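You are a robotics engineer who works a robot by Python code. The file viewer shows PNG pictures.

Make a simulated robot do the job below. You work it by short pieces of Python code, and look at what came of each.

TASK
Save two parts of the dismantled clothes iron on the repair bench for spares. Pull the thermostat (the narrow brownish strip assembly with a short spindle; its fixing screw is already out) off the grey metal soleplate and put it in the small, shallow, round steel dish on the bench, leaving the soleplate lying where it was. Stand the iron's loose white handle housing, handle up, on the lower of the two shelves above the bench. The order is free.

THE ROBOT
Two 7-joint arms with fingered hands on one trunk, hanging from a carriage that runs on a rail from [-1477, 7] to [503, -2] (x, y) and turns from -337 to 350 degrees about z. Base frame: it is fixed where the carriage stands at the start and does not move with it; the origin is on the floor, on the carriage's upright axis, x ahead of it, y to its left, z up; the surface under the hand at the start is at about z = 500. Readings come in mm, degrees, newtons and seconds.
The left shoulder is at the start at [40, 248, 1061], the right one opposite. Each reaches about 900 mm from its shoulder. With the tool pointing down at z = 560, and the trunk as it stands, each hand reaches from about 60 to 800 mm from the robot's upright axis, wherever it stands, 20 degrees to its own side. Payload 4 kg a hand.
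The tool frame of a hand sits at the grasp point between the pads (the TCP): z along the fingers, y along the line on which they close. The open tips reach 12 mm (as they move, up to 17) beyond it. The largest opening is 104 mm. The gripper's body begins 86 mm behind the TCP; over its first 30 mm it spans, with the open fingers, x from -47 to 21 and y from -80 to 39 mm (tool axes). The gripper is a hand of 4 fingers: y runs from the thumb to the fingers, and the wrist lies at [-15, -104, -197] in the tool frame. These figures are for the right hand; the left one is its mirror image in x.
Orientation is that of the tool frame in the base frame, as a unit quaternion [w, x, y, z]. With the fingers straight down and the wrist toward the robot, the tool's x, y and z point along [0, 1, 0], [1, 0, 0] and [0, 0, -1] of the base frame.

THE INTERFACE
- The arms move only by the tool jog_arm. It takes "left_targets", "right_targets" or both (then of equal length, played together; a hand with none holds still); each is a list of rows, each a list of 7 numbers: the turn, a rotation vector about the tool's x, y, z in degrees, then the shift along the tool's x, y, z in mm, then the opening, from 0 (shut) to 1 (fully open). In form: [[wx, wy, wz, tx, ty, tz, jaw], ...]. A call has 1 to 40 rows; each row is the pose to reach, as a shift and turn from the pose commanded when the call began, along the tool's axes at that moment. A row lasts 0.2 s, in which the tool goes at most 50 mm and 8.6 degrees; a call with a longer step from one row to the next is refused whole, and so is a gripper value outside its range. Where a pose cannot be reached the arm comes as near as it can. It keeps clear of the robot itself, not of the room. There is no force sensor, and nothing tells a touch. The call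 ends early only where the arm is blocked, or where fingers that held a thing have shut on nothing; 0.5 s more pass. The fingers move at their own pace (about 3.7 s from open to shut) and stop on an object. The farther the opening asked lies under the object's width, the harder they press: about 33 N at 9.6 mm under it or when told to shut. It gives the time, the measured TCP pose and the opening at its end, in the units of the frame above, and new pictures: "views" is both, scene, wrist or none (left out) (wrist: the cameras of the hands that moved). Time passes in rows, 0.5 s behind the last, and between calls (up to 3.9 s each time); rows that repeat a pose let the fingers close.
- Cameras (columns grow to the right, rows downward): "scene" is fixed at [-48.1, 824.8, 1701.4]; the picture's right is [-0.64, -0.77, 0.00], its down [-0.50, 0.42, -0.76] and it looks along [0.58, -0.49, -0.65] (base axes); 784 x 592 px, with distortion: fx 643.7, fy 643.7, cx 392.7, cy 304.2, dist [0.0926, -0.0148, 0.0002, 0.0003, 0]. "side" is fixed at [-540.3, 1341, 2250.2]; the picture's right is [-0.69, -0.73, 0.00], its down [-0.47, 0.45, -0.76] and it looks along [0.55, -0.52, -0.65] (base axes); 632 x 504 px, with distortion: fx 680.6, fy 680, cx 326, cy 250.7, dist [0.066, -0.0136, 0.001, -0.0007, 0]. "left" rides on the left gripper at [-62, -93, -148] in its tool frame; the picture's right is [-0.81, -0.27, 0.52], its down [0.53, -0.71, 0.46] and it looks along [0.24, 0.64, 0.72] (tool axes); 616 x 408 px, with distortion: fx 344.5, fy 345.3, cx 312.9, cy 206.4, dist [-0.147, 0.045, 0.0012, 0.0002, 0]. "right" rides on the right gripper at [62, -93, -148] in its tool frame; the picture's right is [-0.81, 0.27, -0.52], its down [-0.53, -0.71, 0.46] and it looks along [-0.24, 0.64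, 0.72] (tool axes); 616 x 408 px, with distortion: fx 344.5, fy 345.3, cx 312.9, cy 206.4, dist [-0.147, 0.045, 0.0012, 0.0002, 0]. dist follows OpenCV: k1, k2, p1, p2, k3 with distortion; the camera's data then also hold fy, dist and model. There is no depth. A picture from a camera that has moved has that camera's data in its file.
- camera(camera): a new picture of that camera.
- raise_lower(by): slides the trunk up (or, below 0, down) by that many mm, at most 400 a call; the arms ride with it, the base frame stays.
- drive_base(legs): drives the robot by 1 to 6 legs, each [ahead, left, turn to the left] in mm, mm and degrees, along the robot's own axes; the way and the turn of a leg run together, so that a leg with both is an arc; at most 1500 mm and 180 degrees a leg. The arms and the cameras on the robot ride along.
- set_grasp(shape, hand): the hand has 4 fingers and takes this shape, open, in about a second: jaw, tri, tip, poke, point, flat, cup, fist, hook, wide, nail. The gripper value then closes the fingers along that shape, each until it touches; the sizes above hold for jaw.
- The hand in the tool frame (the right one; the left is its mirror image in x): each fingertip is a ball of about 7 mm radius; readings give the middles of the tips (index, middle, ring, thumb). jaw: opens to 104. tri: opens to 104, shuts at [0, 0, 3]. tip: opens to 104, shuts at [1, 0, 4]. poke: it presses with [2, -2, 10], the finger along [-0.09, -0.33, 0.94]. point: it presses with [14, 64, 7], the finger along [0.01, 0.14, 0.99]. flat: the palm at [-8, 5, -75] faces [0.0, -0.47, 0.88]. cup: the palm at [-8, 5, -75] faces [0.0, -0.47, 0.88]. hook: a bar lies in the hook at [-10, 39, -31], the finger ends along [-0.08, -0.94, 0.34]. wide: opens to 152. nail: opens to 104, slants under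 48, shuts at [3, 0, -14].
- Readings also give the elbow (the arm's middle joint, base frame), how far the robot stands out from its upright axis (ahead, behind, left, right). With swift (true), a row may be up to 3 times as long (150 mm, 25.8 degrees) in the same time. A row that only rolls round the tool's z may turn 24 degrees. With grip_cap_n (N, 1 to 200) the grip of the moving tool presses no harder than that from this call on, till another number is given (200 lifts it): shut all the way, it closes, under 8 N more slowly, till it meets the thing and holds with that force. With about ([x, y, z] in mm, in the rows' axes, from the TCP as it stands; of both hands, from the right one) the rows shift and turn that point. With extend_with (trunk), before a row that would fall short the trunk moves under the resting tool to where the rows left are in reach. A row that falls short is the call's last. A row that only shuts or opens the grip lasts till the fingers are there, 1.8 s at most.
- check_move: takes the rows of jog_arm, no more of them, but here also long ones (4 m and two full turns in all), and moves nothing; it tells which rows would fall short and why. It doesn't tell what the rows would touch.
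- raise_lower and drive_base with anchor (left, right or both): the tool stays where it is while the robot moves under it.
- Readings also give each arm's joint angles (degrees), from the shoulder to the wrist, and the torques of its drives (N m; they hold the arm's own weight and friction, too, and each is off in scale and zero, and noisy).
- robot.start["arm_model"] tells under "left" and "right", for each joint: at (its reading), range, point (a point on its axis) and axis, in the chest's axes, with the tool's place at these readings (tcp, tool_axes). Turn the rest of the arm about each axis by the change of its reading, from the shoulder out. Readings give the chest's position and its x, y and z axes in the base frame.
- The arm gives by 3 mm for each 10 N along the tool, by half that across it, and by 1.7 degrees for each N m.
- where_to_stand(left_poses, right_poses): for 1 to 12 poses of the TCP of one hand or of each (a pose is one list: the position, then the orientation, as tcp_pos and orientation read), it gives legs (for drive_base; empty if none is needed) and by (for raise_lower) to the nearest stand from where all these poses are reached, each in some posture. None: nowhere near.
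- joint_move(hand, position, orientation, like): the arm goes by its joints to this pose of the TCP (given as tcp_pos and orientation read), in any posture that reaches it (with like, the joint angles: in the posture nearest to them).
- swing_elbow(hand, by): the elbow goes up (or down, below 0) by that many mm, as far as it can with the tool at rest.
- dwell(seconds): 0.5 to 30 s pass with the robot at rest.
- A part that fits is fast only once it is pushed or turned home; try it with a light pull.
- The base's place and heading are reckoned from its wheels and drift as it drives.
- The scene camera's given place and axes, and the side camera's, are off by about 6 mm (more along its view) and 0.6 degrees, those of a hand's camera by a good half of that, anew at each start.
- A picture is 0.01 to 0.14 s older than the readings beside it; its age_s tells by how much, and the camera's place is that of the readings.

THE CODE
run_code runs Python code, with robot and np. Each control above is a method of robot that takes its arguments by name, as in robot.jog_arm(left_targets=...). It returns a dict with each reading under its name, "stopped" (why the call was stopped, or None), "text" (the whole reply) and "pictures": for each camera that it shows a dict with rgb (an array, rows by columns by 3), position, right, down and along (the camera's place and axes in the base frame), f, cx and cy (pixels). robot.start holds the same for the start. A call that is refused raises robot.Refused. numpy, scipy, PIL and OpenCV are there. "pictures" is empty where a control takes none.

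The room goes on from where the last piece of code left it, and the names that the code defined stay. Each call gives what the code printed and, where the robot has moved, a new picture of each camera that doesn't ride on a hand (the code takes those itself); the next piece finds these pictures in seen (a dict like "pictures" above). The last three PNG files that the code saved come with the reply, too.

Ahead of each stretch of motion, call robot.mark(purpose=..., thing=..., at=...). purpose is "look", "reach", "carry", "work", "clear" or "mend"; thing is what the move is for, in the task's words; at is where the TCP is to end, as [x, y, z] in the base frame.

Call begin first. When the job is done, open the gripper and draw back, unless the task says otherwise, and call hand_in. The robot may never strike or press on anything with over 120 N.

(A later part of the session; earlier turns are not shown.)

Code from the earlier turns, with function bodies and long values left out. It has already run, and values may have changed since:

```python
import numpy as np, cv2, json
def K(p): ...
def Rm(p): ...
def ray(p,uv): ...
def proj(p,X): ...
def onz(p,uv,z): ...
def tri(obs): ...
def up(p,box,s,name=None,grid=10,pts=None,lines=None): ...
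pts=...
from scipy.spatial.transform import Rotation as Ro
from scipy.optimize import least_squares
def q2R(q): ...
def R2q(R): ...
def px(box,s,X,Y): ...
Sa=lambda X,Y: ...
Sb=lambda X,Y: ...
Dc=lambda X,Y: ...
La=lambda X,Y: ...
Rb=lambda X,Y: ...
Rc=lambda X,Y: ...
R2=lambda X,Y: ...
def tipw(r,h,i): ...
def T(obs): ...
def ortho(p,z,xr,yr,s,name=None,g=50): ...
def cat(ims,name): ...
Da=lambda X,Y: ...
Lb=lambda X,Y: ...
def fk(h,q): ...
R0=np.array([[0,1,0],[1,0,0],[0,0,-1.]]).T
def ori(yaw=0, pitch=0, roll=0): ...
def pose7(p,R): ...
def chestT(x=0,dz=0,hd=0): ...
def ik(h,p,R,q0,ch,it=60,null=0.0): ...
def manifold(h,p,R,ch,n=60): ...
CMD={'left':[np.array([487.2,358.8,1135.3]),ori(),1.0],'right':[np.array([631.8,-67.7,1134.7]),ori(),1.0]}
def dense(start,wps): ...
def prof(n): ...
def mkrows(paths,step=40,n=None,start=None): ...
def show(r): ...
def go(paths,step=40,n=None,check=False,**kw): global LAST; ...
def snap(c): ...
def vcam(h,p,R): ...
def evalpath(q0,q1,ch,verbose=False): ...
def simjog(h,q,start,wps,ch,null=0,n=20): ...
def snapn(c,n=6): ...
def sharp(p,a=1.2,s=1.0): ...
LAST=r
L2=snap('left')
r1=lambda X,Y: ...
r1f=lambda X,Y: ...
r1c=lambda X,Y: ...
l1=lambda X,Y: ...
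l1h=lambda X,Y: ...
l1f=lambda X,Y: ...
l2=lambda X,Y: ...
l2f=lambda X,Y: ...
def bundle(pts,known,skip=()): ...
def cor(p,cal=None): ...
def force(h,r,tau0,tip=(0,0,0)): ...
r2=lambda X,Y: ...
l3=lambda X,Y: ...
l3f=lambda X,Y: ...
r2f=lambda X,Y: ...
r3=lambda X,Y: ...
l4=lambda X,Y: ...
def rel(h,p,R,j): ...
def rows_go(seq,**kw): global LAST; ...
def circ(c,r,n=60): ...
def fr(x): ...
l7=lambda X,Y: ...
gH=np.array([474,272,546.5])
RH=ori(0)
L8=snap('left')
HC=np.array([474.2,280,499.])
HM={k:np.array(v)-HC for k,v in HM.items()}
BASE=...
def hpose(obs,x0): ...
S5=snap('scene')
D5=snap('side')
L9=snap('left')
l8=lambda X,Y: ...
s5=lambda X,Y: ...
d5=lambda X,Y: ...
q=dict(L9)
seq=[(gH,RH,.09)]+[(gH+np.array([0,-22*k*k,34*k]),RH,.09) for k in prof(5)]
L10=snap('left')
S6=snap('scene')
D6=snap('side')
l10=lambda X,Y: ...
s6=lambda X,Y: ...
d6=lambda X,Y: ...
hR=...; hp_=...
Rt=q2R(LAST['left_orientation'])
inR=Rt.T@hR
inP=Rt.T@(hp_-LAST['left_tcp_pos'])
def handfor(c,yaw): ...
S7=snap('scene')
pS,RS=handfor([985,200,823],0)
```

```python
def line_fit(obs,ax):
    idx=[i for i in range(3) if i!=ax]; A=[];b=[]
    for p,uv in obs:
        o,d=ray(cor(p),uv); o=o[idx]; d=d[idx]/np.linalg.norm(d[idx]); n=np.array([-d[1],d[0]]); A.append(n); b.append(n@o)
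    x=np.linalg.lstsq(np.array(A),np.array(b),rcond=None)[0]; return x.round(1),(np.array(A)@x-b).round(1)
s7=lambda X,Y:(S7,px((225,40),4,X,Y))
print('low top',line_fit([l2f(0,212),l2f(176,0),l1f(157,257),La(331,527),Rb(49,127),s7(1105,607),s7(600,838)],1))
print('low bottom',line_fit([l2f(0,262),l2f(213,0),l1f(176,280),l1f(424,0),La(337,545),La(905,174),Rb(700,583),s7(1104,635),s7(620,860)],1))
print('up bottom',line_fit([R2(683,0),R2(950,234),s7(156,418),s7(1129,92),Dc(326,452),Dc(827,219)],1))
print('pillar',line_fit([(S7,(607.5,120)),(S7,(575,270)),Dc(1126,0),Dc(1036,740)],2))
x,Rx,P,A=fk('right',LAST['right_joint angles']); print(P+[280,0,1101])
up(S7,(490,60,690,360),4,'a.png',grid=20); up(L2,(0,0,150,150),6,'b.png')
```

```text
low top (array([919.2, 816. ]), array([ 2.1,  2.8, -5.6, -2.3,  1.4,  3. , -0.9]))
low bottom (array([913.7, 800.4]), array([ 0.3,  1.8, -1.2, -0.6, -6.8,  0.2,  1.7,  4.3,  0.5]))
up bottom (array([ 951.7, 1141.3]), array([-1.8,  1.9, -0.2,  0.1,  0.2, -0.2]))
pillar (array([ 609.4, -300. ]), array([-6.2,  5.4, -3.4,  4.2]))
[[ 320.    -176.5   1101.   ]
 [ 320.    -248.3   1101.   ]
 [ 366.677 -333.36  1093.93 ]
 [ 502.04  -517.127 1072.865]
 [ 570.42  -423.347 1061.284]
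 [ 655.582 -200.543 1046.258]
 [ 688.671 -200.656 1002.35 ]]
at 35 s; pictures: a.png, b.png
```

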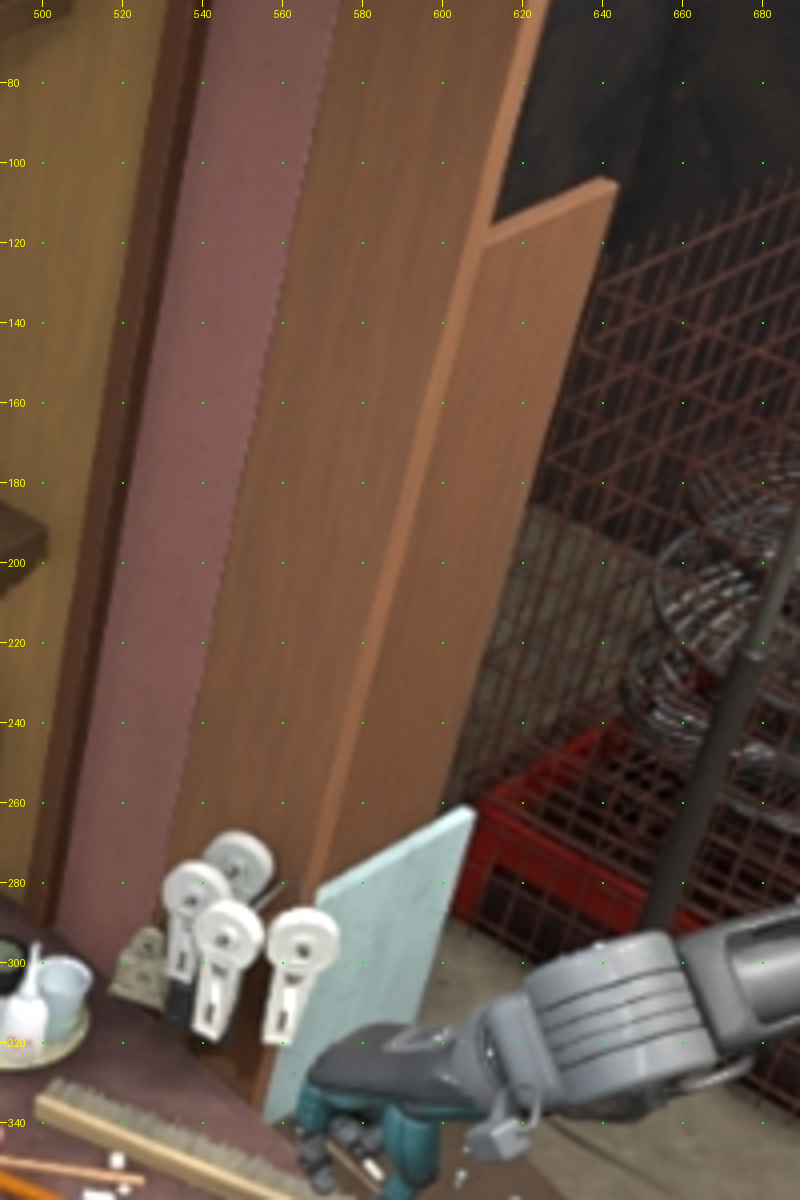

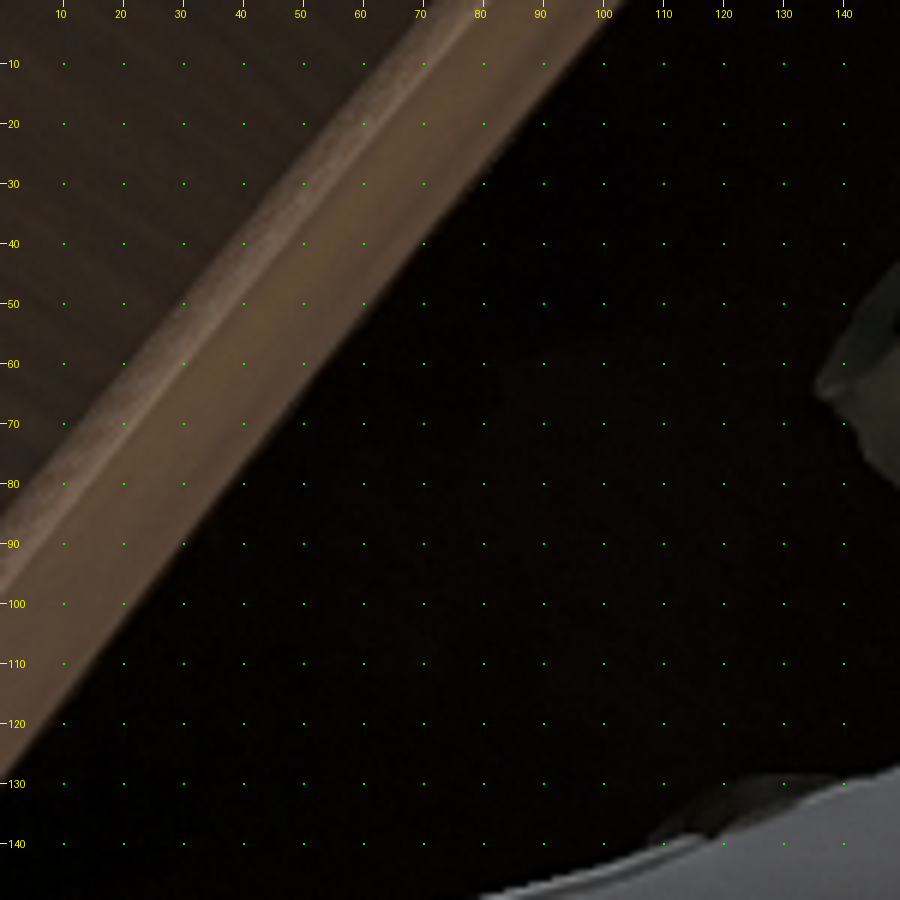

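```python
print('low top',line_fit([(L2,(0,99)),(L2,(81,0)),(L2,(40,45)),l1f(157,257),La(331,527),Rb(49,127),s7(1105,607),s7(600,838)],1))
print('pillar base',onz(cor(S7),(553,336),500))
pS,RS=handfor([990,165,821],0); print(pS)
robot.mark(purpose='carry',thing='white handle housing',at=pS.tolist())
r=robot.raise_lower(by=200); LAST=r
for h in CMD: CMD[h][0]=CMD[h][0]+[0,0,200]
show(r)
preS=pS+[-280-35,0,32]
paths={'left':[(preS,RS,.09)],'right':[(np.array([370,-235,815.]),ori(0),.18)]}
t=go(paths,step=30,check=True)
if 'every row' in t and not r['stopped']:
    r=go(paths,step=30); print(r['stands out'])
L11=snap('left'); up(L11,(0,0,616,408),2,'a.png',grid=0)
for h in CMD:
    x,Rx,P,A=fk(h,LAST[h+'_joint angles']); print((P+[280,0,1101]).round())
```

```text
low top (array([915.7, 819.3]), array([ 2. ,  1.4, -0.7, -3.1, -2.2,  0.7,  3. , -0.9]))
pillar base [ 646.828 -347.641  500.   ]
[987.382 156.637 858.435]
stopped: None t 37.7
left [475.0, 249.7, 777.6] err [ 1.  -0.3 -2.9] [-0.1  0.1 -0.2] open 14.3 q [18.2, 57.8, -33.1, 127.8, 31.0, -75.5, 50.5] elbow [122.1, 513.0, 934.0] 
    tips [[-5.3, 10.7, 3.0], [9.9, 7.4, 0.2], [27.3, 13.5, -1.3], [0.2, -11.5, 1.0]] tau [7.45, 9.12, 8.29, 3.7, -0.7, 0.79, -0.01]
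right [478.3, -186.3, 848.6] err [-1.7 -1.3 -1.4] [-0.2  0.   0. ] open 20.3 q [81.4, 61.0, -90.8, 129.9, -134.3, 74.7, -104.9] elbow [224.1, -516.9, 1075.7] 
    tips [[0.7, 16.4, 4.4], [-9.1, -4.7, -48.5], [-25.5, -7.0, -56.1], [-0.2, -17.8, 3.0]] tau [13.84, 1.25, 11.45, 0.27, -0.36, -0.18, -0.02]
[-1.3, 0.1, 1101.1] [-1.9, -0.1, 0.3]
12 right hand would fall short: row 9, 10, 11, 12 (row 9: joint 4 at its end (1 is at the shoulder); short by 15.0 mm and 0.0 degrees; the last pose is in reach with the trunk moved by 100.0 mm; with extend_with the robot looks for a place from which the rows are in reach)
left fingertips at the last pose, as now bent (base frame): [[683.0, 150.0, 886.0], [680.0, 166.0, 891.0], [689.0, 182.0, 894.0], [662.0, 158.0, 889.0]]
right fingertips at the last pose, as now bent (base frame): [[387.0, -236.0, 811.0], [367.0, -245.0, 863.0], [364.0, -261.0, 871.0], [353.0, -236.0, 812.0]]
[[ 320.  176. 1101.]
 [ 320.  248. 1101.]
 [ 336.  331. 1052.]
 [ 403.  514.  931.]
 [ 497.  445.  935.]
 [ 650.  266.  976.]
 [ 683.  266.  932.]]
[[ 320. -176. 1101.]
 [ 320. -248. 1101.]
 [ 367. -333. 1094.]
 [ 502. -517. 1073.]
 [ 570. -423. 1061.]
 [ 655. -200. 1046.]
 [ 688. -200. 1002.]]
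at 38 s; pictures: scene, side, a.png
```

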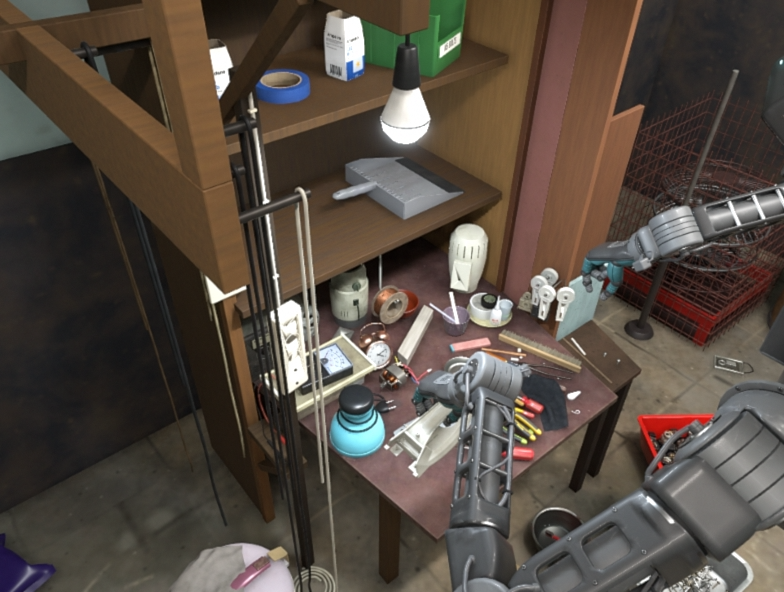

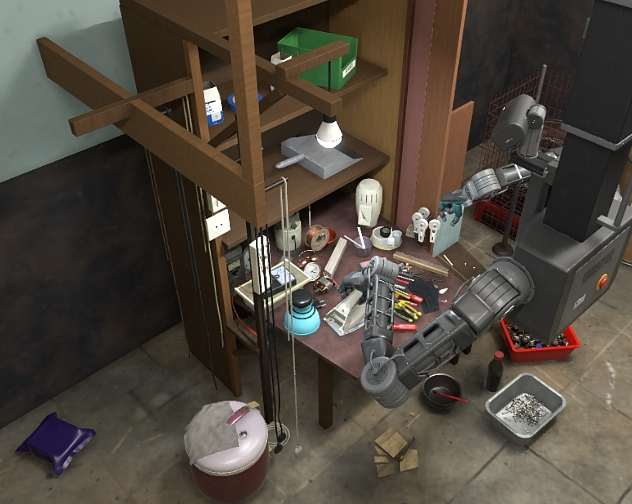

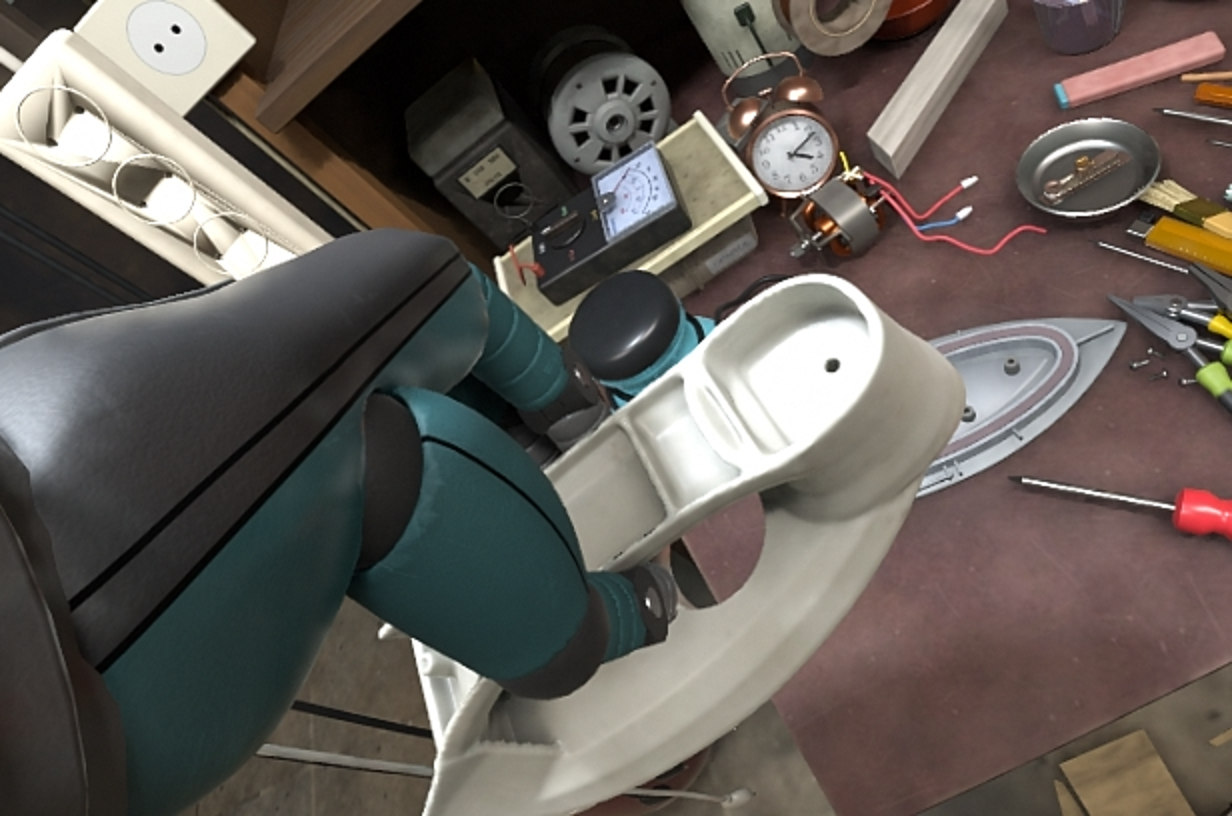

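```python
paths={'left':[(preS,RS,.09)],'right':[(np.array([365,-215,745.]),ori(0),.18)]}
t=go(paths,step=30,check=True)
if 'every row' in t:
    r=go(paths,step=30); print(r['stands out'])
L11=snap('left'); up(L11,(0,0,616,408),2,'a.png',grid=0)
for h in CMD:
    x,Rx,P,A=fk(h,LAST[h+'_joint angles']); print((P+[280,0,1101]).round())
S8=snap('scene'); u=proj(cor(S8),preS)[0].astype(int); print(u); up(S8,(u[0]-80,u[1]-60,u[0]+80,u[1]+80),7,'b.png')
```

```text
12 every row is in reach
left fingertips at the last pose, as now bent (base frame): [[683.0, 150.0, 886.0], [680.0, 166.0, 891.0], [689.0, 182.0, 894.0], [662.0, 158.0, 889.0]]
right fingertips at the last pose, as now bent (base frame): [[382.0, -216.0, 741.0], [362.0, -225.0, 793.0], [359.0, -241.0, 801.0], [348.0, -216.0, 742.0]]
stopped: None t 41.1
left [671.6, 154.9, 889.6] err [-0.8 -1.7 -0.8] [-0.1  0.  -0.1] open 14.3 q [58.9, 22.2, -45.2, 84.2, 28.4, -89.6, 29.7] elbow [312.9, 351.6, 957.8] 
    tips [[-5.8, 10.0, 2.5], [9.8, 6.5, 0.1], [27.3, 13.4, -1.5], [-0.6, -12.3, 1.3]] tau [13.86, 0.56, 7.52, 4.02, -0.76, 0.95, 0.01]
right [366.1, -216.0, 744.2] err [ 1.1 -1.  -0.8] [-0.2  0.   0. ] open 20.3 q [65.5, 72.8, -101.6, 143.1, -161.4, 70.0, -93.2] elbow [154.0, -547.7, 1046.0] 
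    tips [[0.7, 16.4, 4.4], [-9.1, -4.7, -48.5], [-25.5, -7.0, -56.1], [-0.2, -17.8, 3.0]] tau [9.04, 2.34, 8.78, 3.28, -0.47, -0.03, 0.0]
[-1.2, 0.1, 1101.1] [-1.9, -0.1, 0.3]
[724.0, 94.0, 433.0, 615.0]
[[ 320.  176. 1101.]
 [ 320.  248. 1101.]
 [ 397.  285. 1054.]
 [ 595.  351.  960.]
 [ 693.  295.  991.]
 [ 854.  148. 1090.]
 [ 886.  152. 1045.]]
[[ 320. -176. 1101.]
 [ 320. -248. 1101.]
 [ 346. -341. 1089.]
 [ 431. -549. 1044.]
 [ 482. -454. 1000.]
 [ 541. -230.  941.]
 [ 574. -230.  897.]]
[411 295]
at 41 s; pictures: scene, side, a.png, b.png
```

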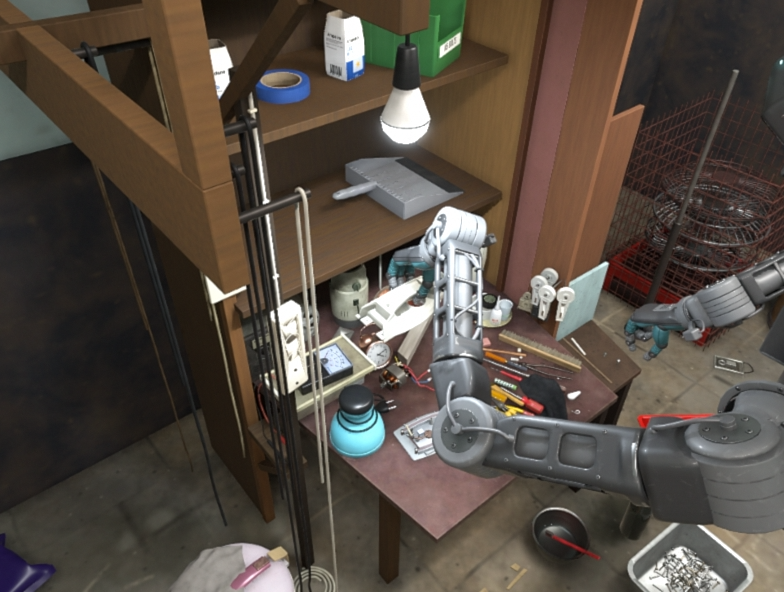

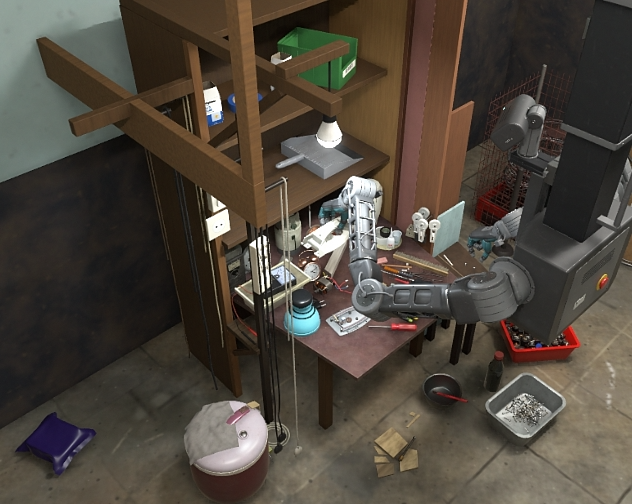

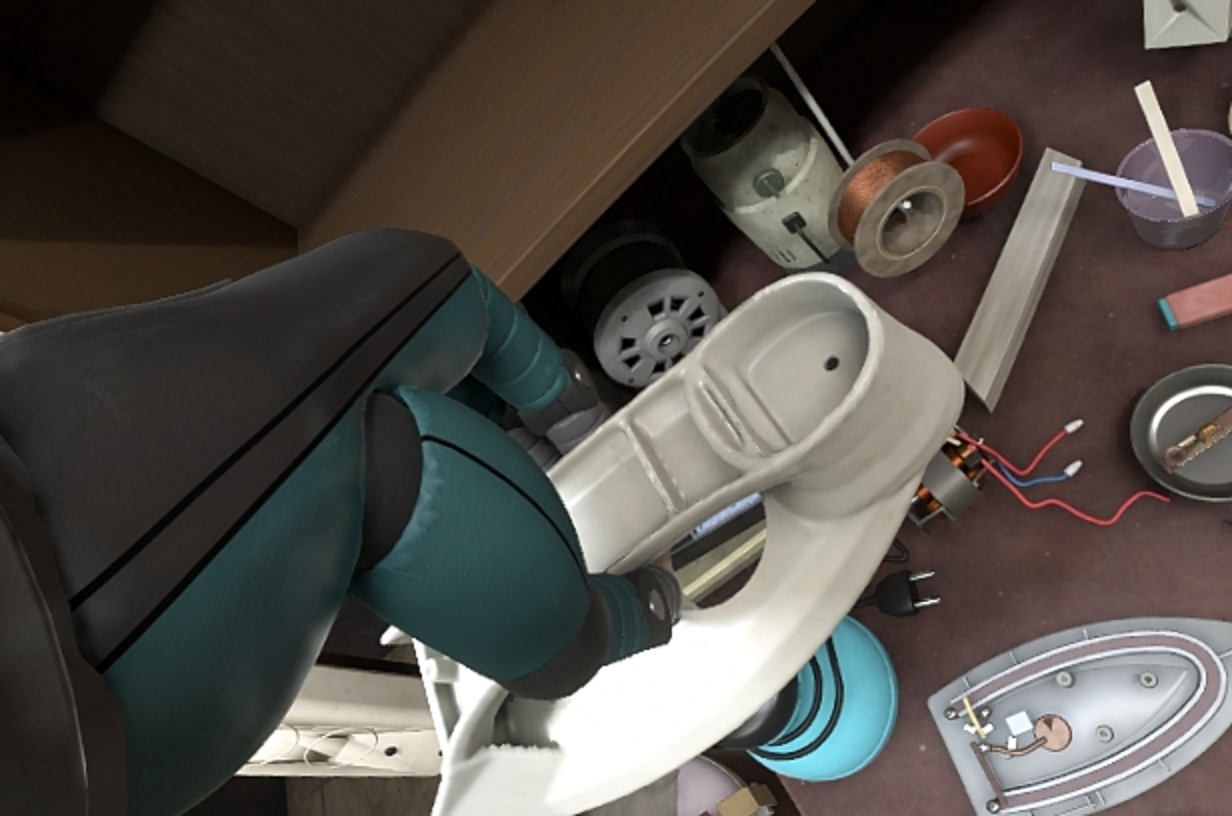

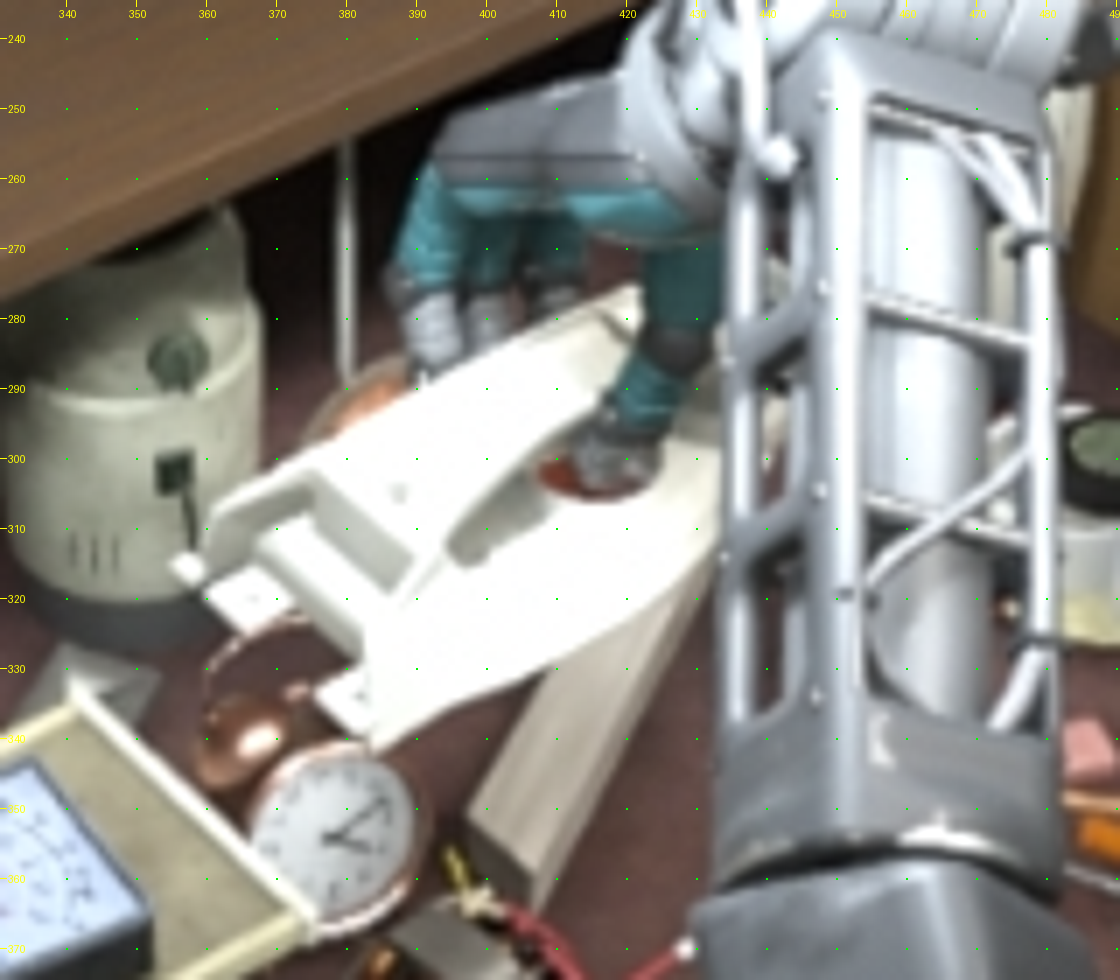

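```python
l11=lambda X,Y:(L11,px((0,0),2,X,Y)); s8=lambda X,Y:(S8,px((331,235),7,X,Y))
hp_,hR=hpose([('hole',l11(831,363)),('stepfar',l11(620,416)),('stepnear',l11(676,512)),('pin',l11(428,660)),('crossnear',l11(443,756)),('wallfoot',l11(563,752)),
 ('footfar',s8(188,567)),('footnear',s8(366,727)),('crossfar',s8(312,462)),('crossnear',s8(425,555)),('pin',s8(398,487)),('stepfar',s8(595,303))],[0,0,0,675,165,853])
Rt=q2R(LAST['left_orientation']); inR=Rt.T@hR; inP=Rt.T@(hp_-LAST['left_tcp_pos']); print(inP)
print('low top',line_fit([(L2,(0,99)),(L2,(81,0)),l11(497,285),l11(772,0),La(331,527),Rb(49,127),s7(1105,607),s7(600,838)],1))
print('low bottom',line_fit([(L2,(0,129)),(L2,(103,0)),l11(520,301),l11(817,0),La(337,545),La(905,174),Rb(700,583),s7(620,860)],1))
if (hp_+BASE@hR.T)[:,2].min()>838:
    robot.mark(purpose='carry',thing='white handle housing',at=pS.tolist())
    b0=np.array(LAST['robot x, y, heading']); p_before={h:np.array(LAST[h+'_tcp_pos']) for h in CMD}
    r=robot.drive_base(legs=[[280,-1.4,0]]); LAST=r
    b1=np.array(r['robot x, y, heading']); print(b0,b1,r['chest axes'])
    for h in CMD: CMD[h][0]=CMD[h][0]+[b1[0]-b0[0],b1[1]-b0[1],0]
    show(r)
    L12=snap('left'); up(L12,(0,0,616,408),2,'a.png',grid=0)
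    S9=snap('scene'); u=proj(cor(S9),CMD['left'][0])[0].astype(int); print(u); up(cor(S9),(u[0]-70,u[1]-90,u[0]+100,u[1]+70),7,'b.png',pts=[tipw(r,'left',i) for i in range(4)])
    D9=snap('side'); u=proj(cor(D9),CMD['left'][0])[0].astype(int); print(u); up(cor(D9),(u[0]-60,u[1]-70,u[0]+70,u[1]+50),8,'c.png')
```

```text
pose [  0.8   0.3  -0.1 674.  163.5 852.8] up [ 0.005 -0.014  1.   ] res 2.8 base z [852. 852. 853. 853. 854. 854. 854. 854. 853. 853. 852. 852.]
[ 3.34   3.156 37.547]
low top (array([916.8, 817.3]), array([ 0. , -0.6,  1.2,  1.4, -3. ,  0.3,  2.3, -1.6]))
low bottom (array([913.9, 800.5]), array([-0. , -0.2,  1.7,  1.9, -6.5,  0.5,  2. ,  0.8]))
[-1.9 -0.1  0.3] [271.7   2.3   0. ] [[1.0, -0.0032, -0.0004], [0.0032, 1.0, 0.0], [0.0004, 0.0, 1.0]]
stopped: None t 43.6
left [944.5, 150.9, 889.3] err [-1.5 -8.1 -1.1] [-0.1  0.  -0.3] open 13.6 q [58.9, 22.2, -45.2, 84.2, 28.4, -89.6, 29.7] elbow [589.1, 349.2, 960.6] 
    tips [[-5.8, 10.1, 3.4], [11.1, 6.3, 0.2], [27.3, 13.4, -1.5], [-1.4, -12.4, 1.6]] tau [14.07, 0.29, 7.57, 3.81, -0.77, 1.01, 0.0]
right [636.4, -218.6, 744.5] err [-2.2 -6.  -0.5] [-0.2  0.1 -0.2] open 20.3 q [65.5, 72.8, -101.6, 143.1, -161.4, 70.1, -93.2] elbow [423.0, -549.8, 1042.4] 
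    tips [[0.7, 16.4, 4.4], [-9.1, -4.7, -48.5], [-25.5, -7.0, -56.1], [-0.2, -17.8, 3.0]] tau [8.48, 2.89, 8.49, 2.96, -0.58, -0.08, 0.05]
[271.5, -0.1, 1102.5] [271.7, 2.3, 0.0]
[329 234]
[277 192]
at 44 s; pictures: scene, side, a.png, b.png, c.png
```

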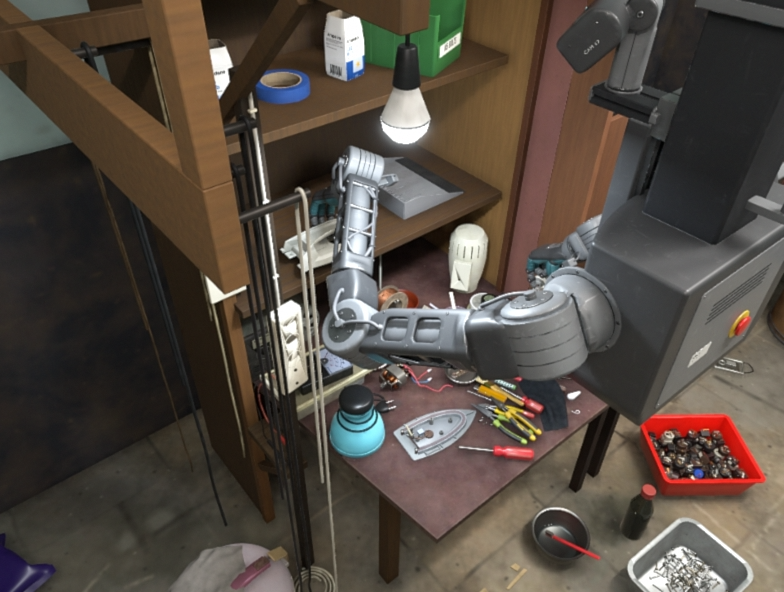

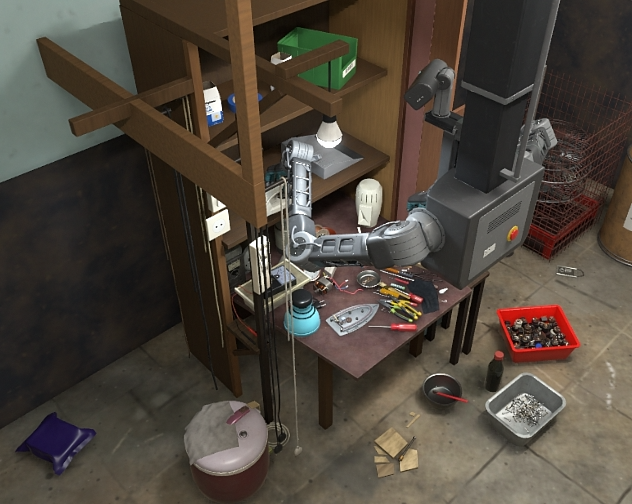

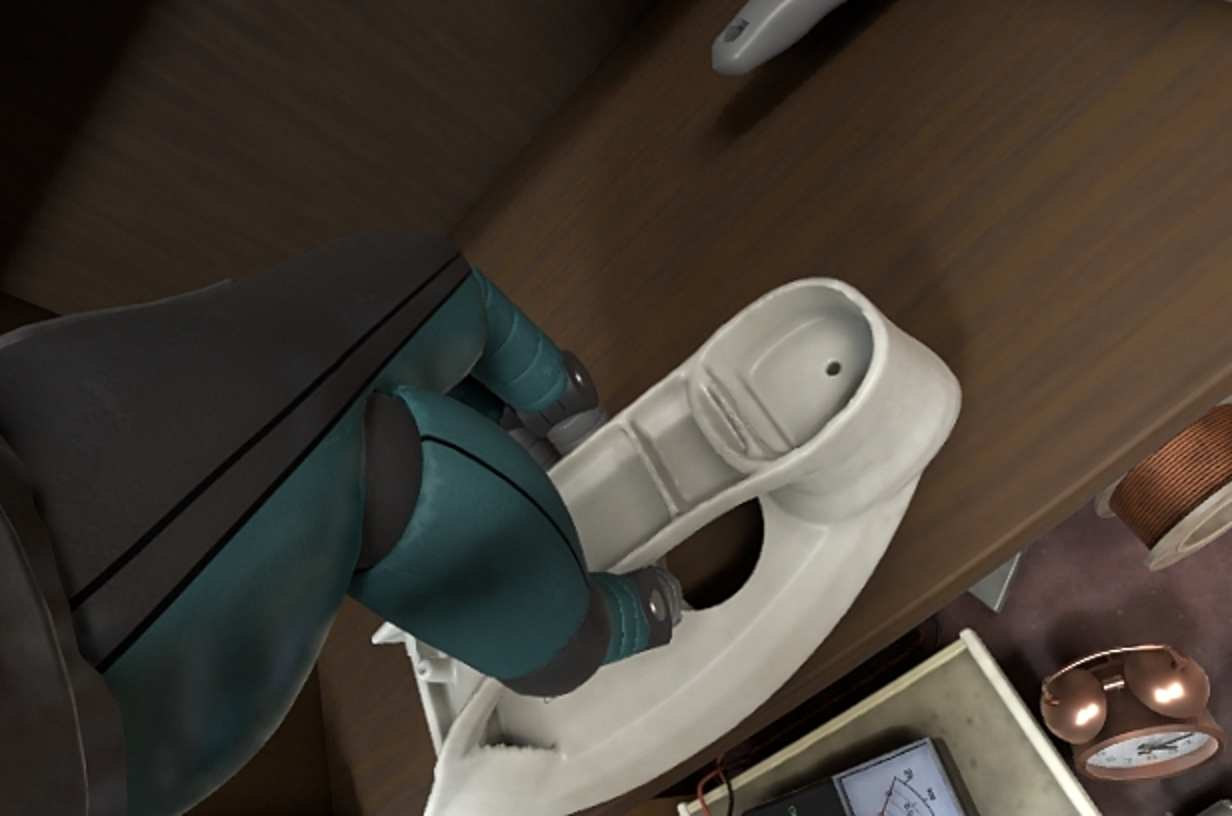

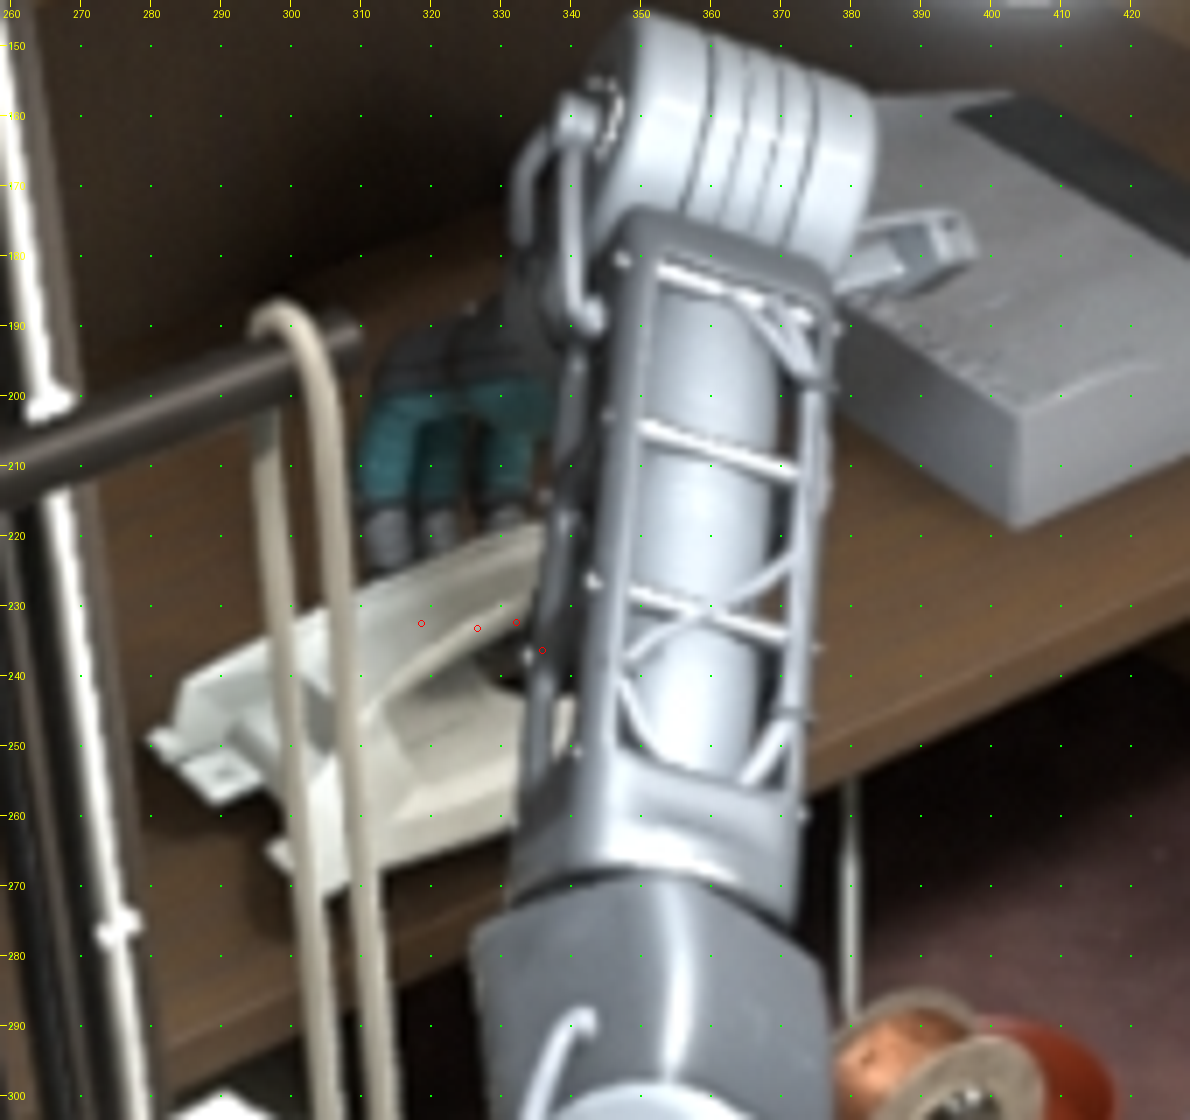

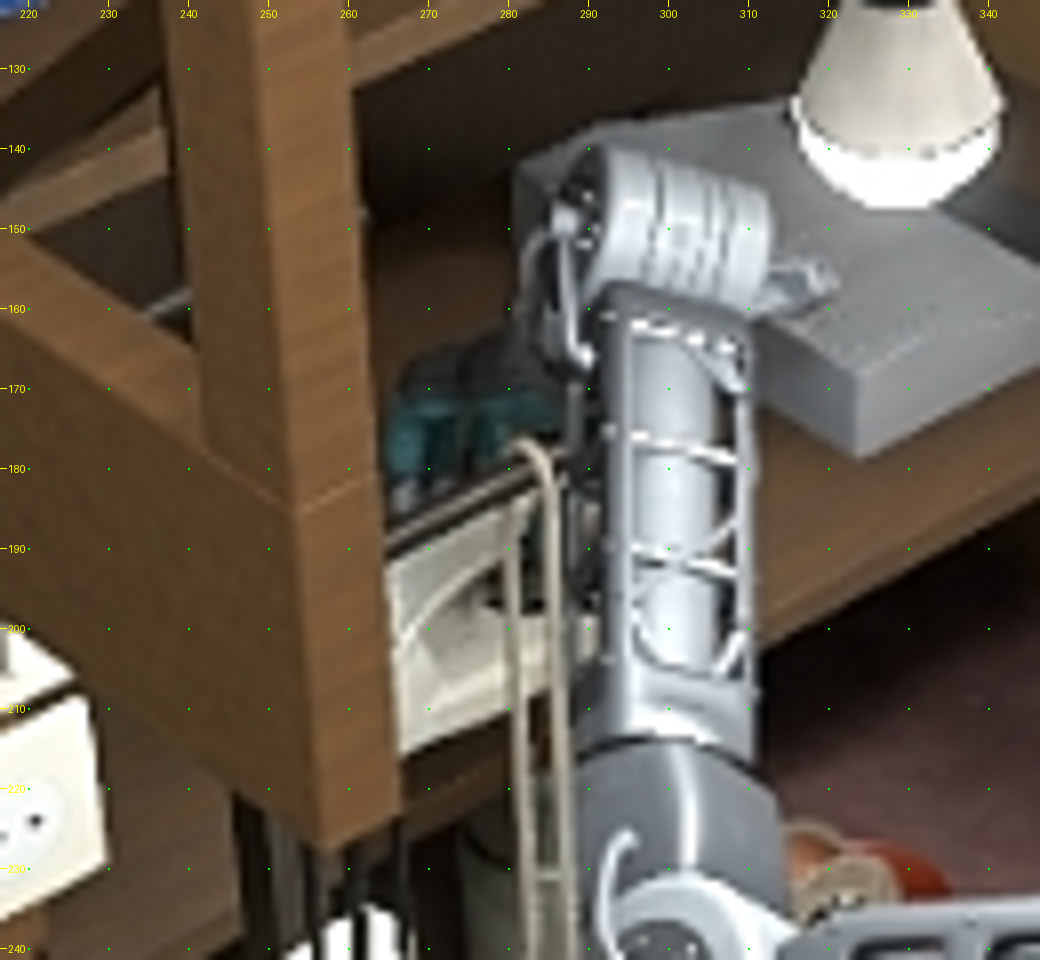

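```python
Rz=Ro.from_euler('z',-.22,degrees=True).as_matrix()
CMD['left']=[np.array([945.0,152.0,890.0]),Rz@RS,.09]; CMD['right']=[np.array([636,-218,745.]),Rz@ori(0),.18]
l12=lambda X,Y:(L12,px((0,0),2,X,Y)); s9=lambda X,Y:(S9,px((259,144),7,X,Y))
print('edge',onz(cor(L12),l12(1232,402)[1],800.5),onz(cor(L12),l12(700,768)[1],800.5),'tray2',onz(cor(L12),l12(968,634)[1],T(pts['tray1'])[0][2]),T(pts['tray1'])[0])
print('dust handle',T([l12(718,62),Rb(933,308),Sa(428,628)]))
hp_,hR=hpose([('hole',l12(833,368)),('stepfar',l12(624,419)),('stepnear',l12(678,514)),('pin',l12(425,665)),('crossnear',l12(442,757)),('wallfoot',l12(561,751)),
 ('footfar',s9(162,741)),('crossnear',s9(362,720))],[0,0,0,947,160,853])
Rt=q2R(LAST['left_orientation']); print(Rt.T@(hp_-LAST['left_tcp_pos']))
```

```text
edge [908.018   9.502 800.5  ] [910.731 207.422 800.5  ] tray2 [946.28  135.397 573.4  ] [950.3 136.7 573.4]
dust handle (array([1090.7,   43. ,  874.3]), [[-2.7, -1.1], [0.2, 0.4], [0.3, 0.6]])
pose [  2.   -1.6  -0.4 946.2 161.6 852.2] up [-0.028 -0.035  0.999] res 3.5 base z [849. 851. 853. 854. 856. 857. 855. 853. 852. 851. 849. 849.]
[ 5.266  2.288 38.252]
at 44 s; pictures: none, as the robot has not moved
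```

```python
RS2=Ro.from_rotvec([-1.6,.8,.3],degrees=True).as_matrix()@CMD['left'][1]
pS=np.array([981,153,856.5])
paths={'left':[(pS+[-14,0,22],RS2,.09),(pS+[-1,0,8],RS2,.09),(pS,RS2,.09)]}
t=go(paths,step=11,check=True)
tauL1=np.array(LAST['left_joint torques'])
if 'every row' in t:
    robot.mark(purpose='carry',thing='white handle housing',at=pS.tolist())
    r=go(paths,step=11); print(force('left',r,tauL1))
L13=snap('left'); up(L13,(0,0,616,408),2,'a.png',grid=0)
S10=snap('scene'); up(cor(S10),(250,130,400,290),7,'b.png')
```

```text
9 every row is in reach
left fingertips at the last pose, as now bent (base frame): [[991.0, 146.0, 851.0], [987.0, 163.0, 856.0], [996.0, 178.0, 859.0], [969.0, 153.0, 854.0]]
stopped: None t 45.9
left [982.1, 152.3, 855.9] err [ 1.1 -0.7 -0.6] [ 0.1 -0.   0.1] open 8.1 q [59.9, 18.4, -45.4, 72.3, 27.8, -82.1, 27.0] elbow [597.2, 327.9, 963.3] 
    tips [[-6.2, 6.1, 2.2], [11.1, 7.8, 2.4], [28.0, 13.1, 0.5], [-0.1, -4.9, 1.1]] tau [14.53, -0.8, 6.8, 4.04, -0.66, 1.02, 0.01]
right [638.1, -218.2, 745.5] err [ 2.1 -0.2  0.5] [-0.2  0.1  0.1] open 20.3 q [65.5, 72.8, -101.6, 143.1, -161.4, 70.0, -93.2] elbow [423.0, -549.8, 1042.4] 
    tips [[0.7, 16.4, 4.4], [-9.1, -4.7, -48.5], [-25.5, -7.0, -56.1], [-0.2, -17.8, 3.0]] tau [9.38, 3.24, 8.42, 2.96, -0.45, 0.0, 0.02]
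[272.0, -0.1, 1102.5] [271.9, 2.3, 0.0]
[-0.2  1.5 -0. ]
at 46 s; pictures: scene, side, a.png, b.png
```

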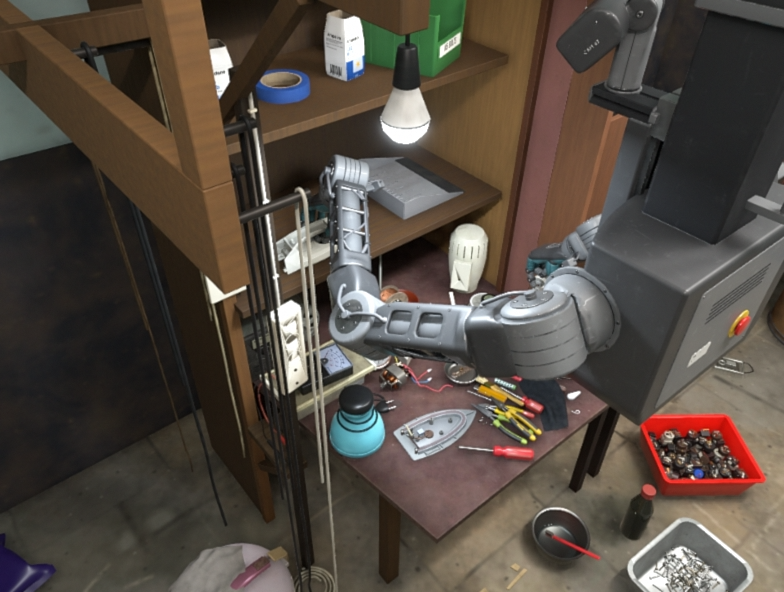

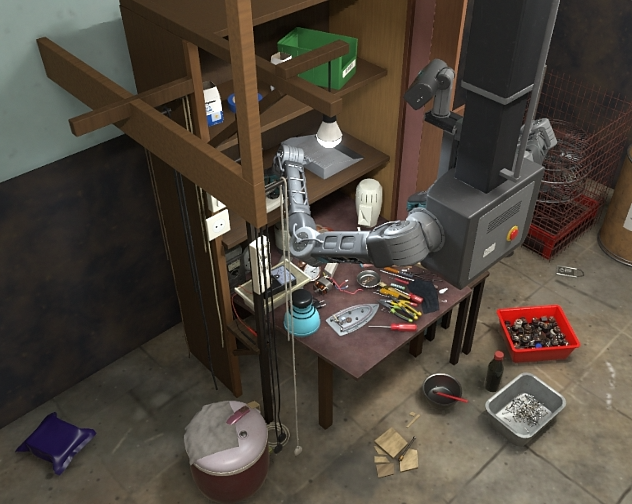

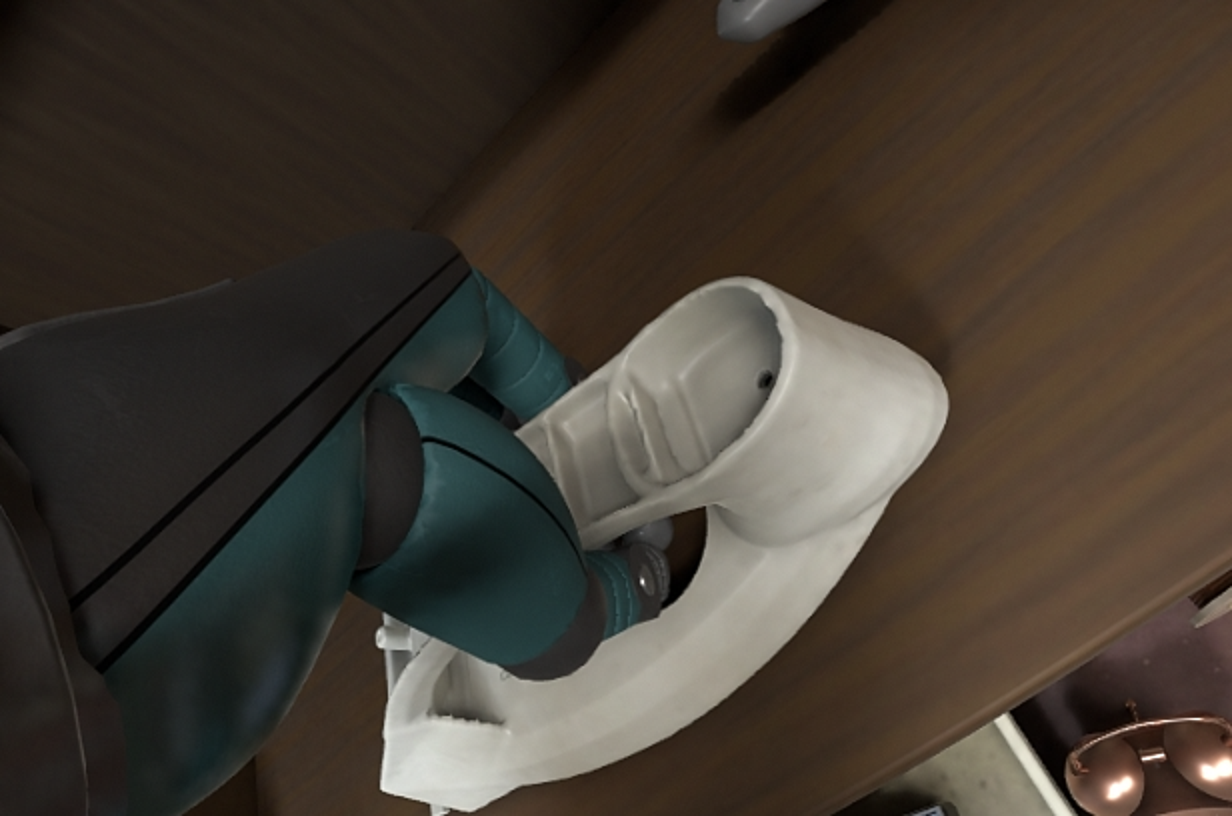

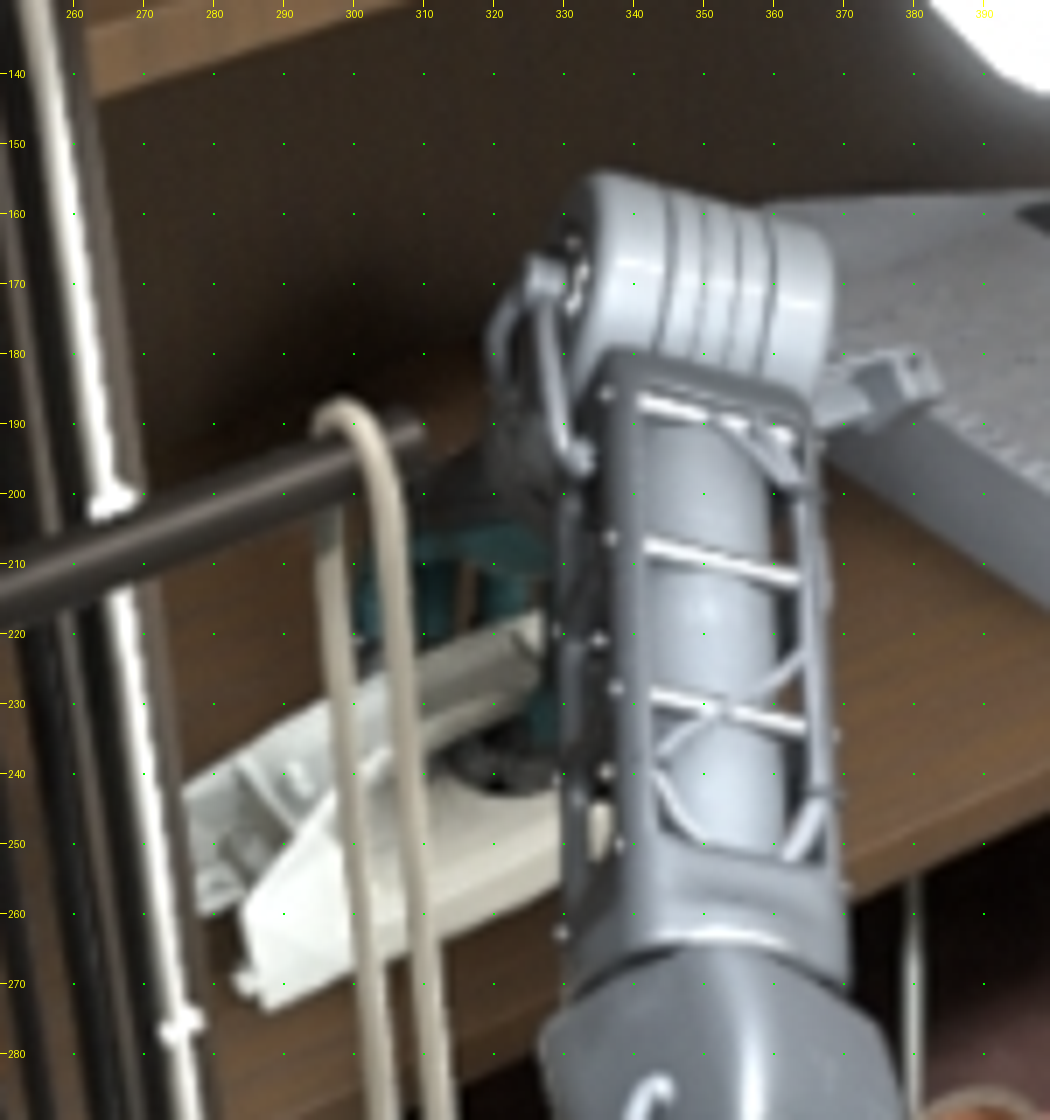

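```python
l13=lambda X,Y:(L13,px((0,0),2,X,Y)); s10=lambda X,Y:(S10,px((250,130),7,X,Y))
hp_,hR=hpose([('hole',l13(767,380)),('stepfar',l13(548,413)),('stepnear',l13(582,532)),('pin',l13(382,636)),('crossnear',l13(388,708)),('wallfoot',l13(509,726)),
 ('footnear',s10(246,981)),('crossfar',s10(240,762)),('pin',s10(295,772)),('stepfar',s10(510,629))],[0,0,0,983,160,822])
ln2=[hp_+BASE@hR.T]
up(cor(L13),(150,100,616,408),2.6,'a.png',grid=0,lines=ln2,pts=[hp_+hR@v for v in HM.values()])
```

```text
pose [ -6.3   0.   -8.6 987.4 166.2 833.7] up [0.008 0.109 0.994] res 7.7 base z [844. 840. 835. 831. 826. 823. 822. 826. 831. 834. 840. 844.]
at 46 s; pictures: a.png
```

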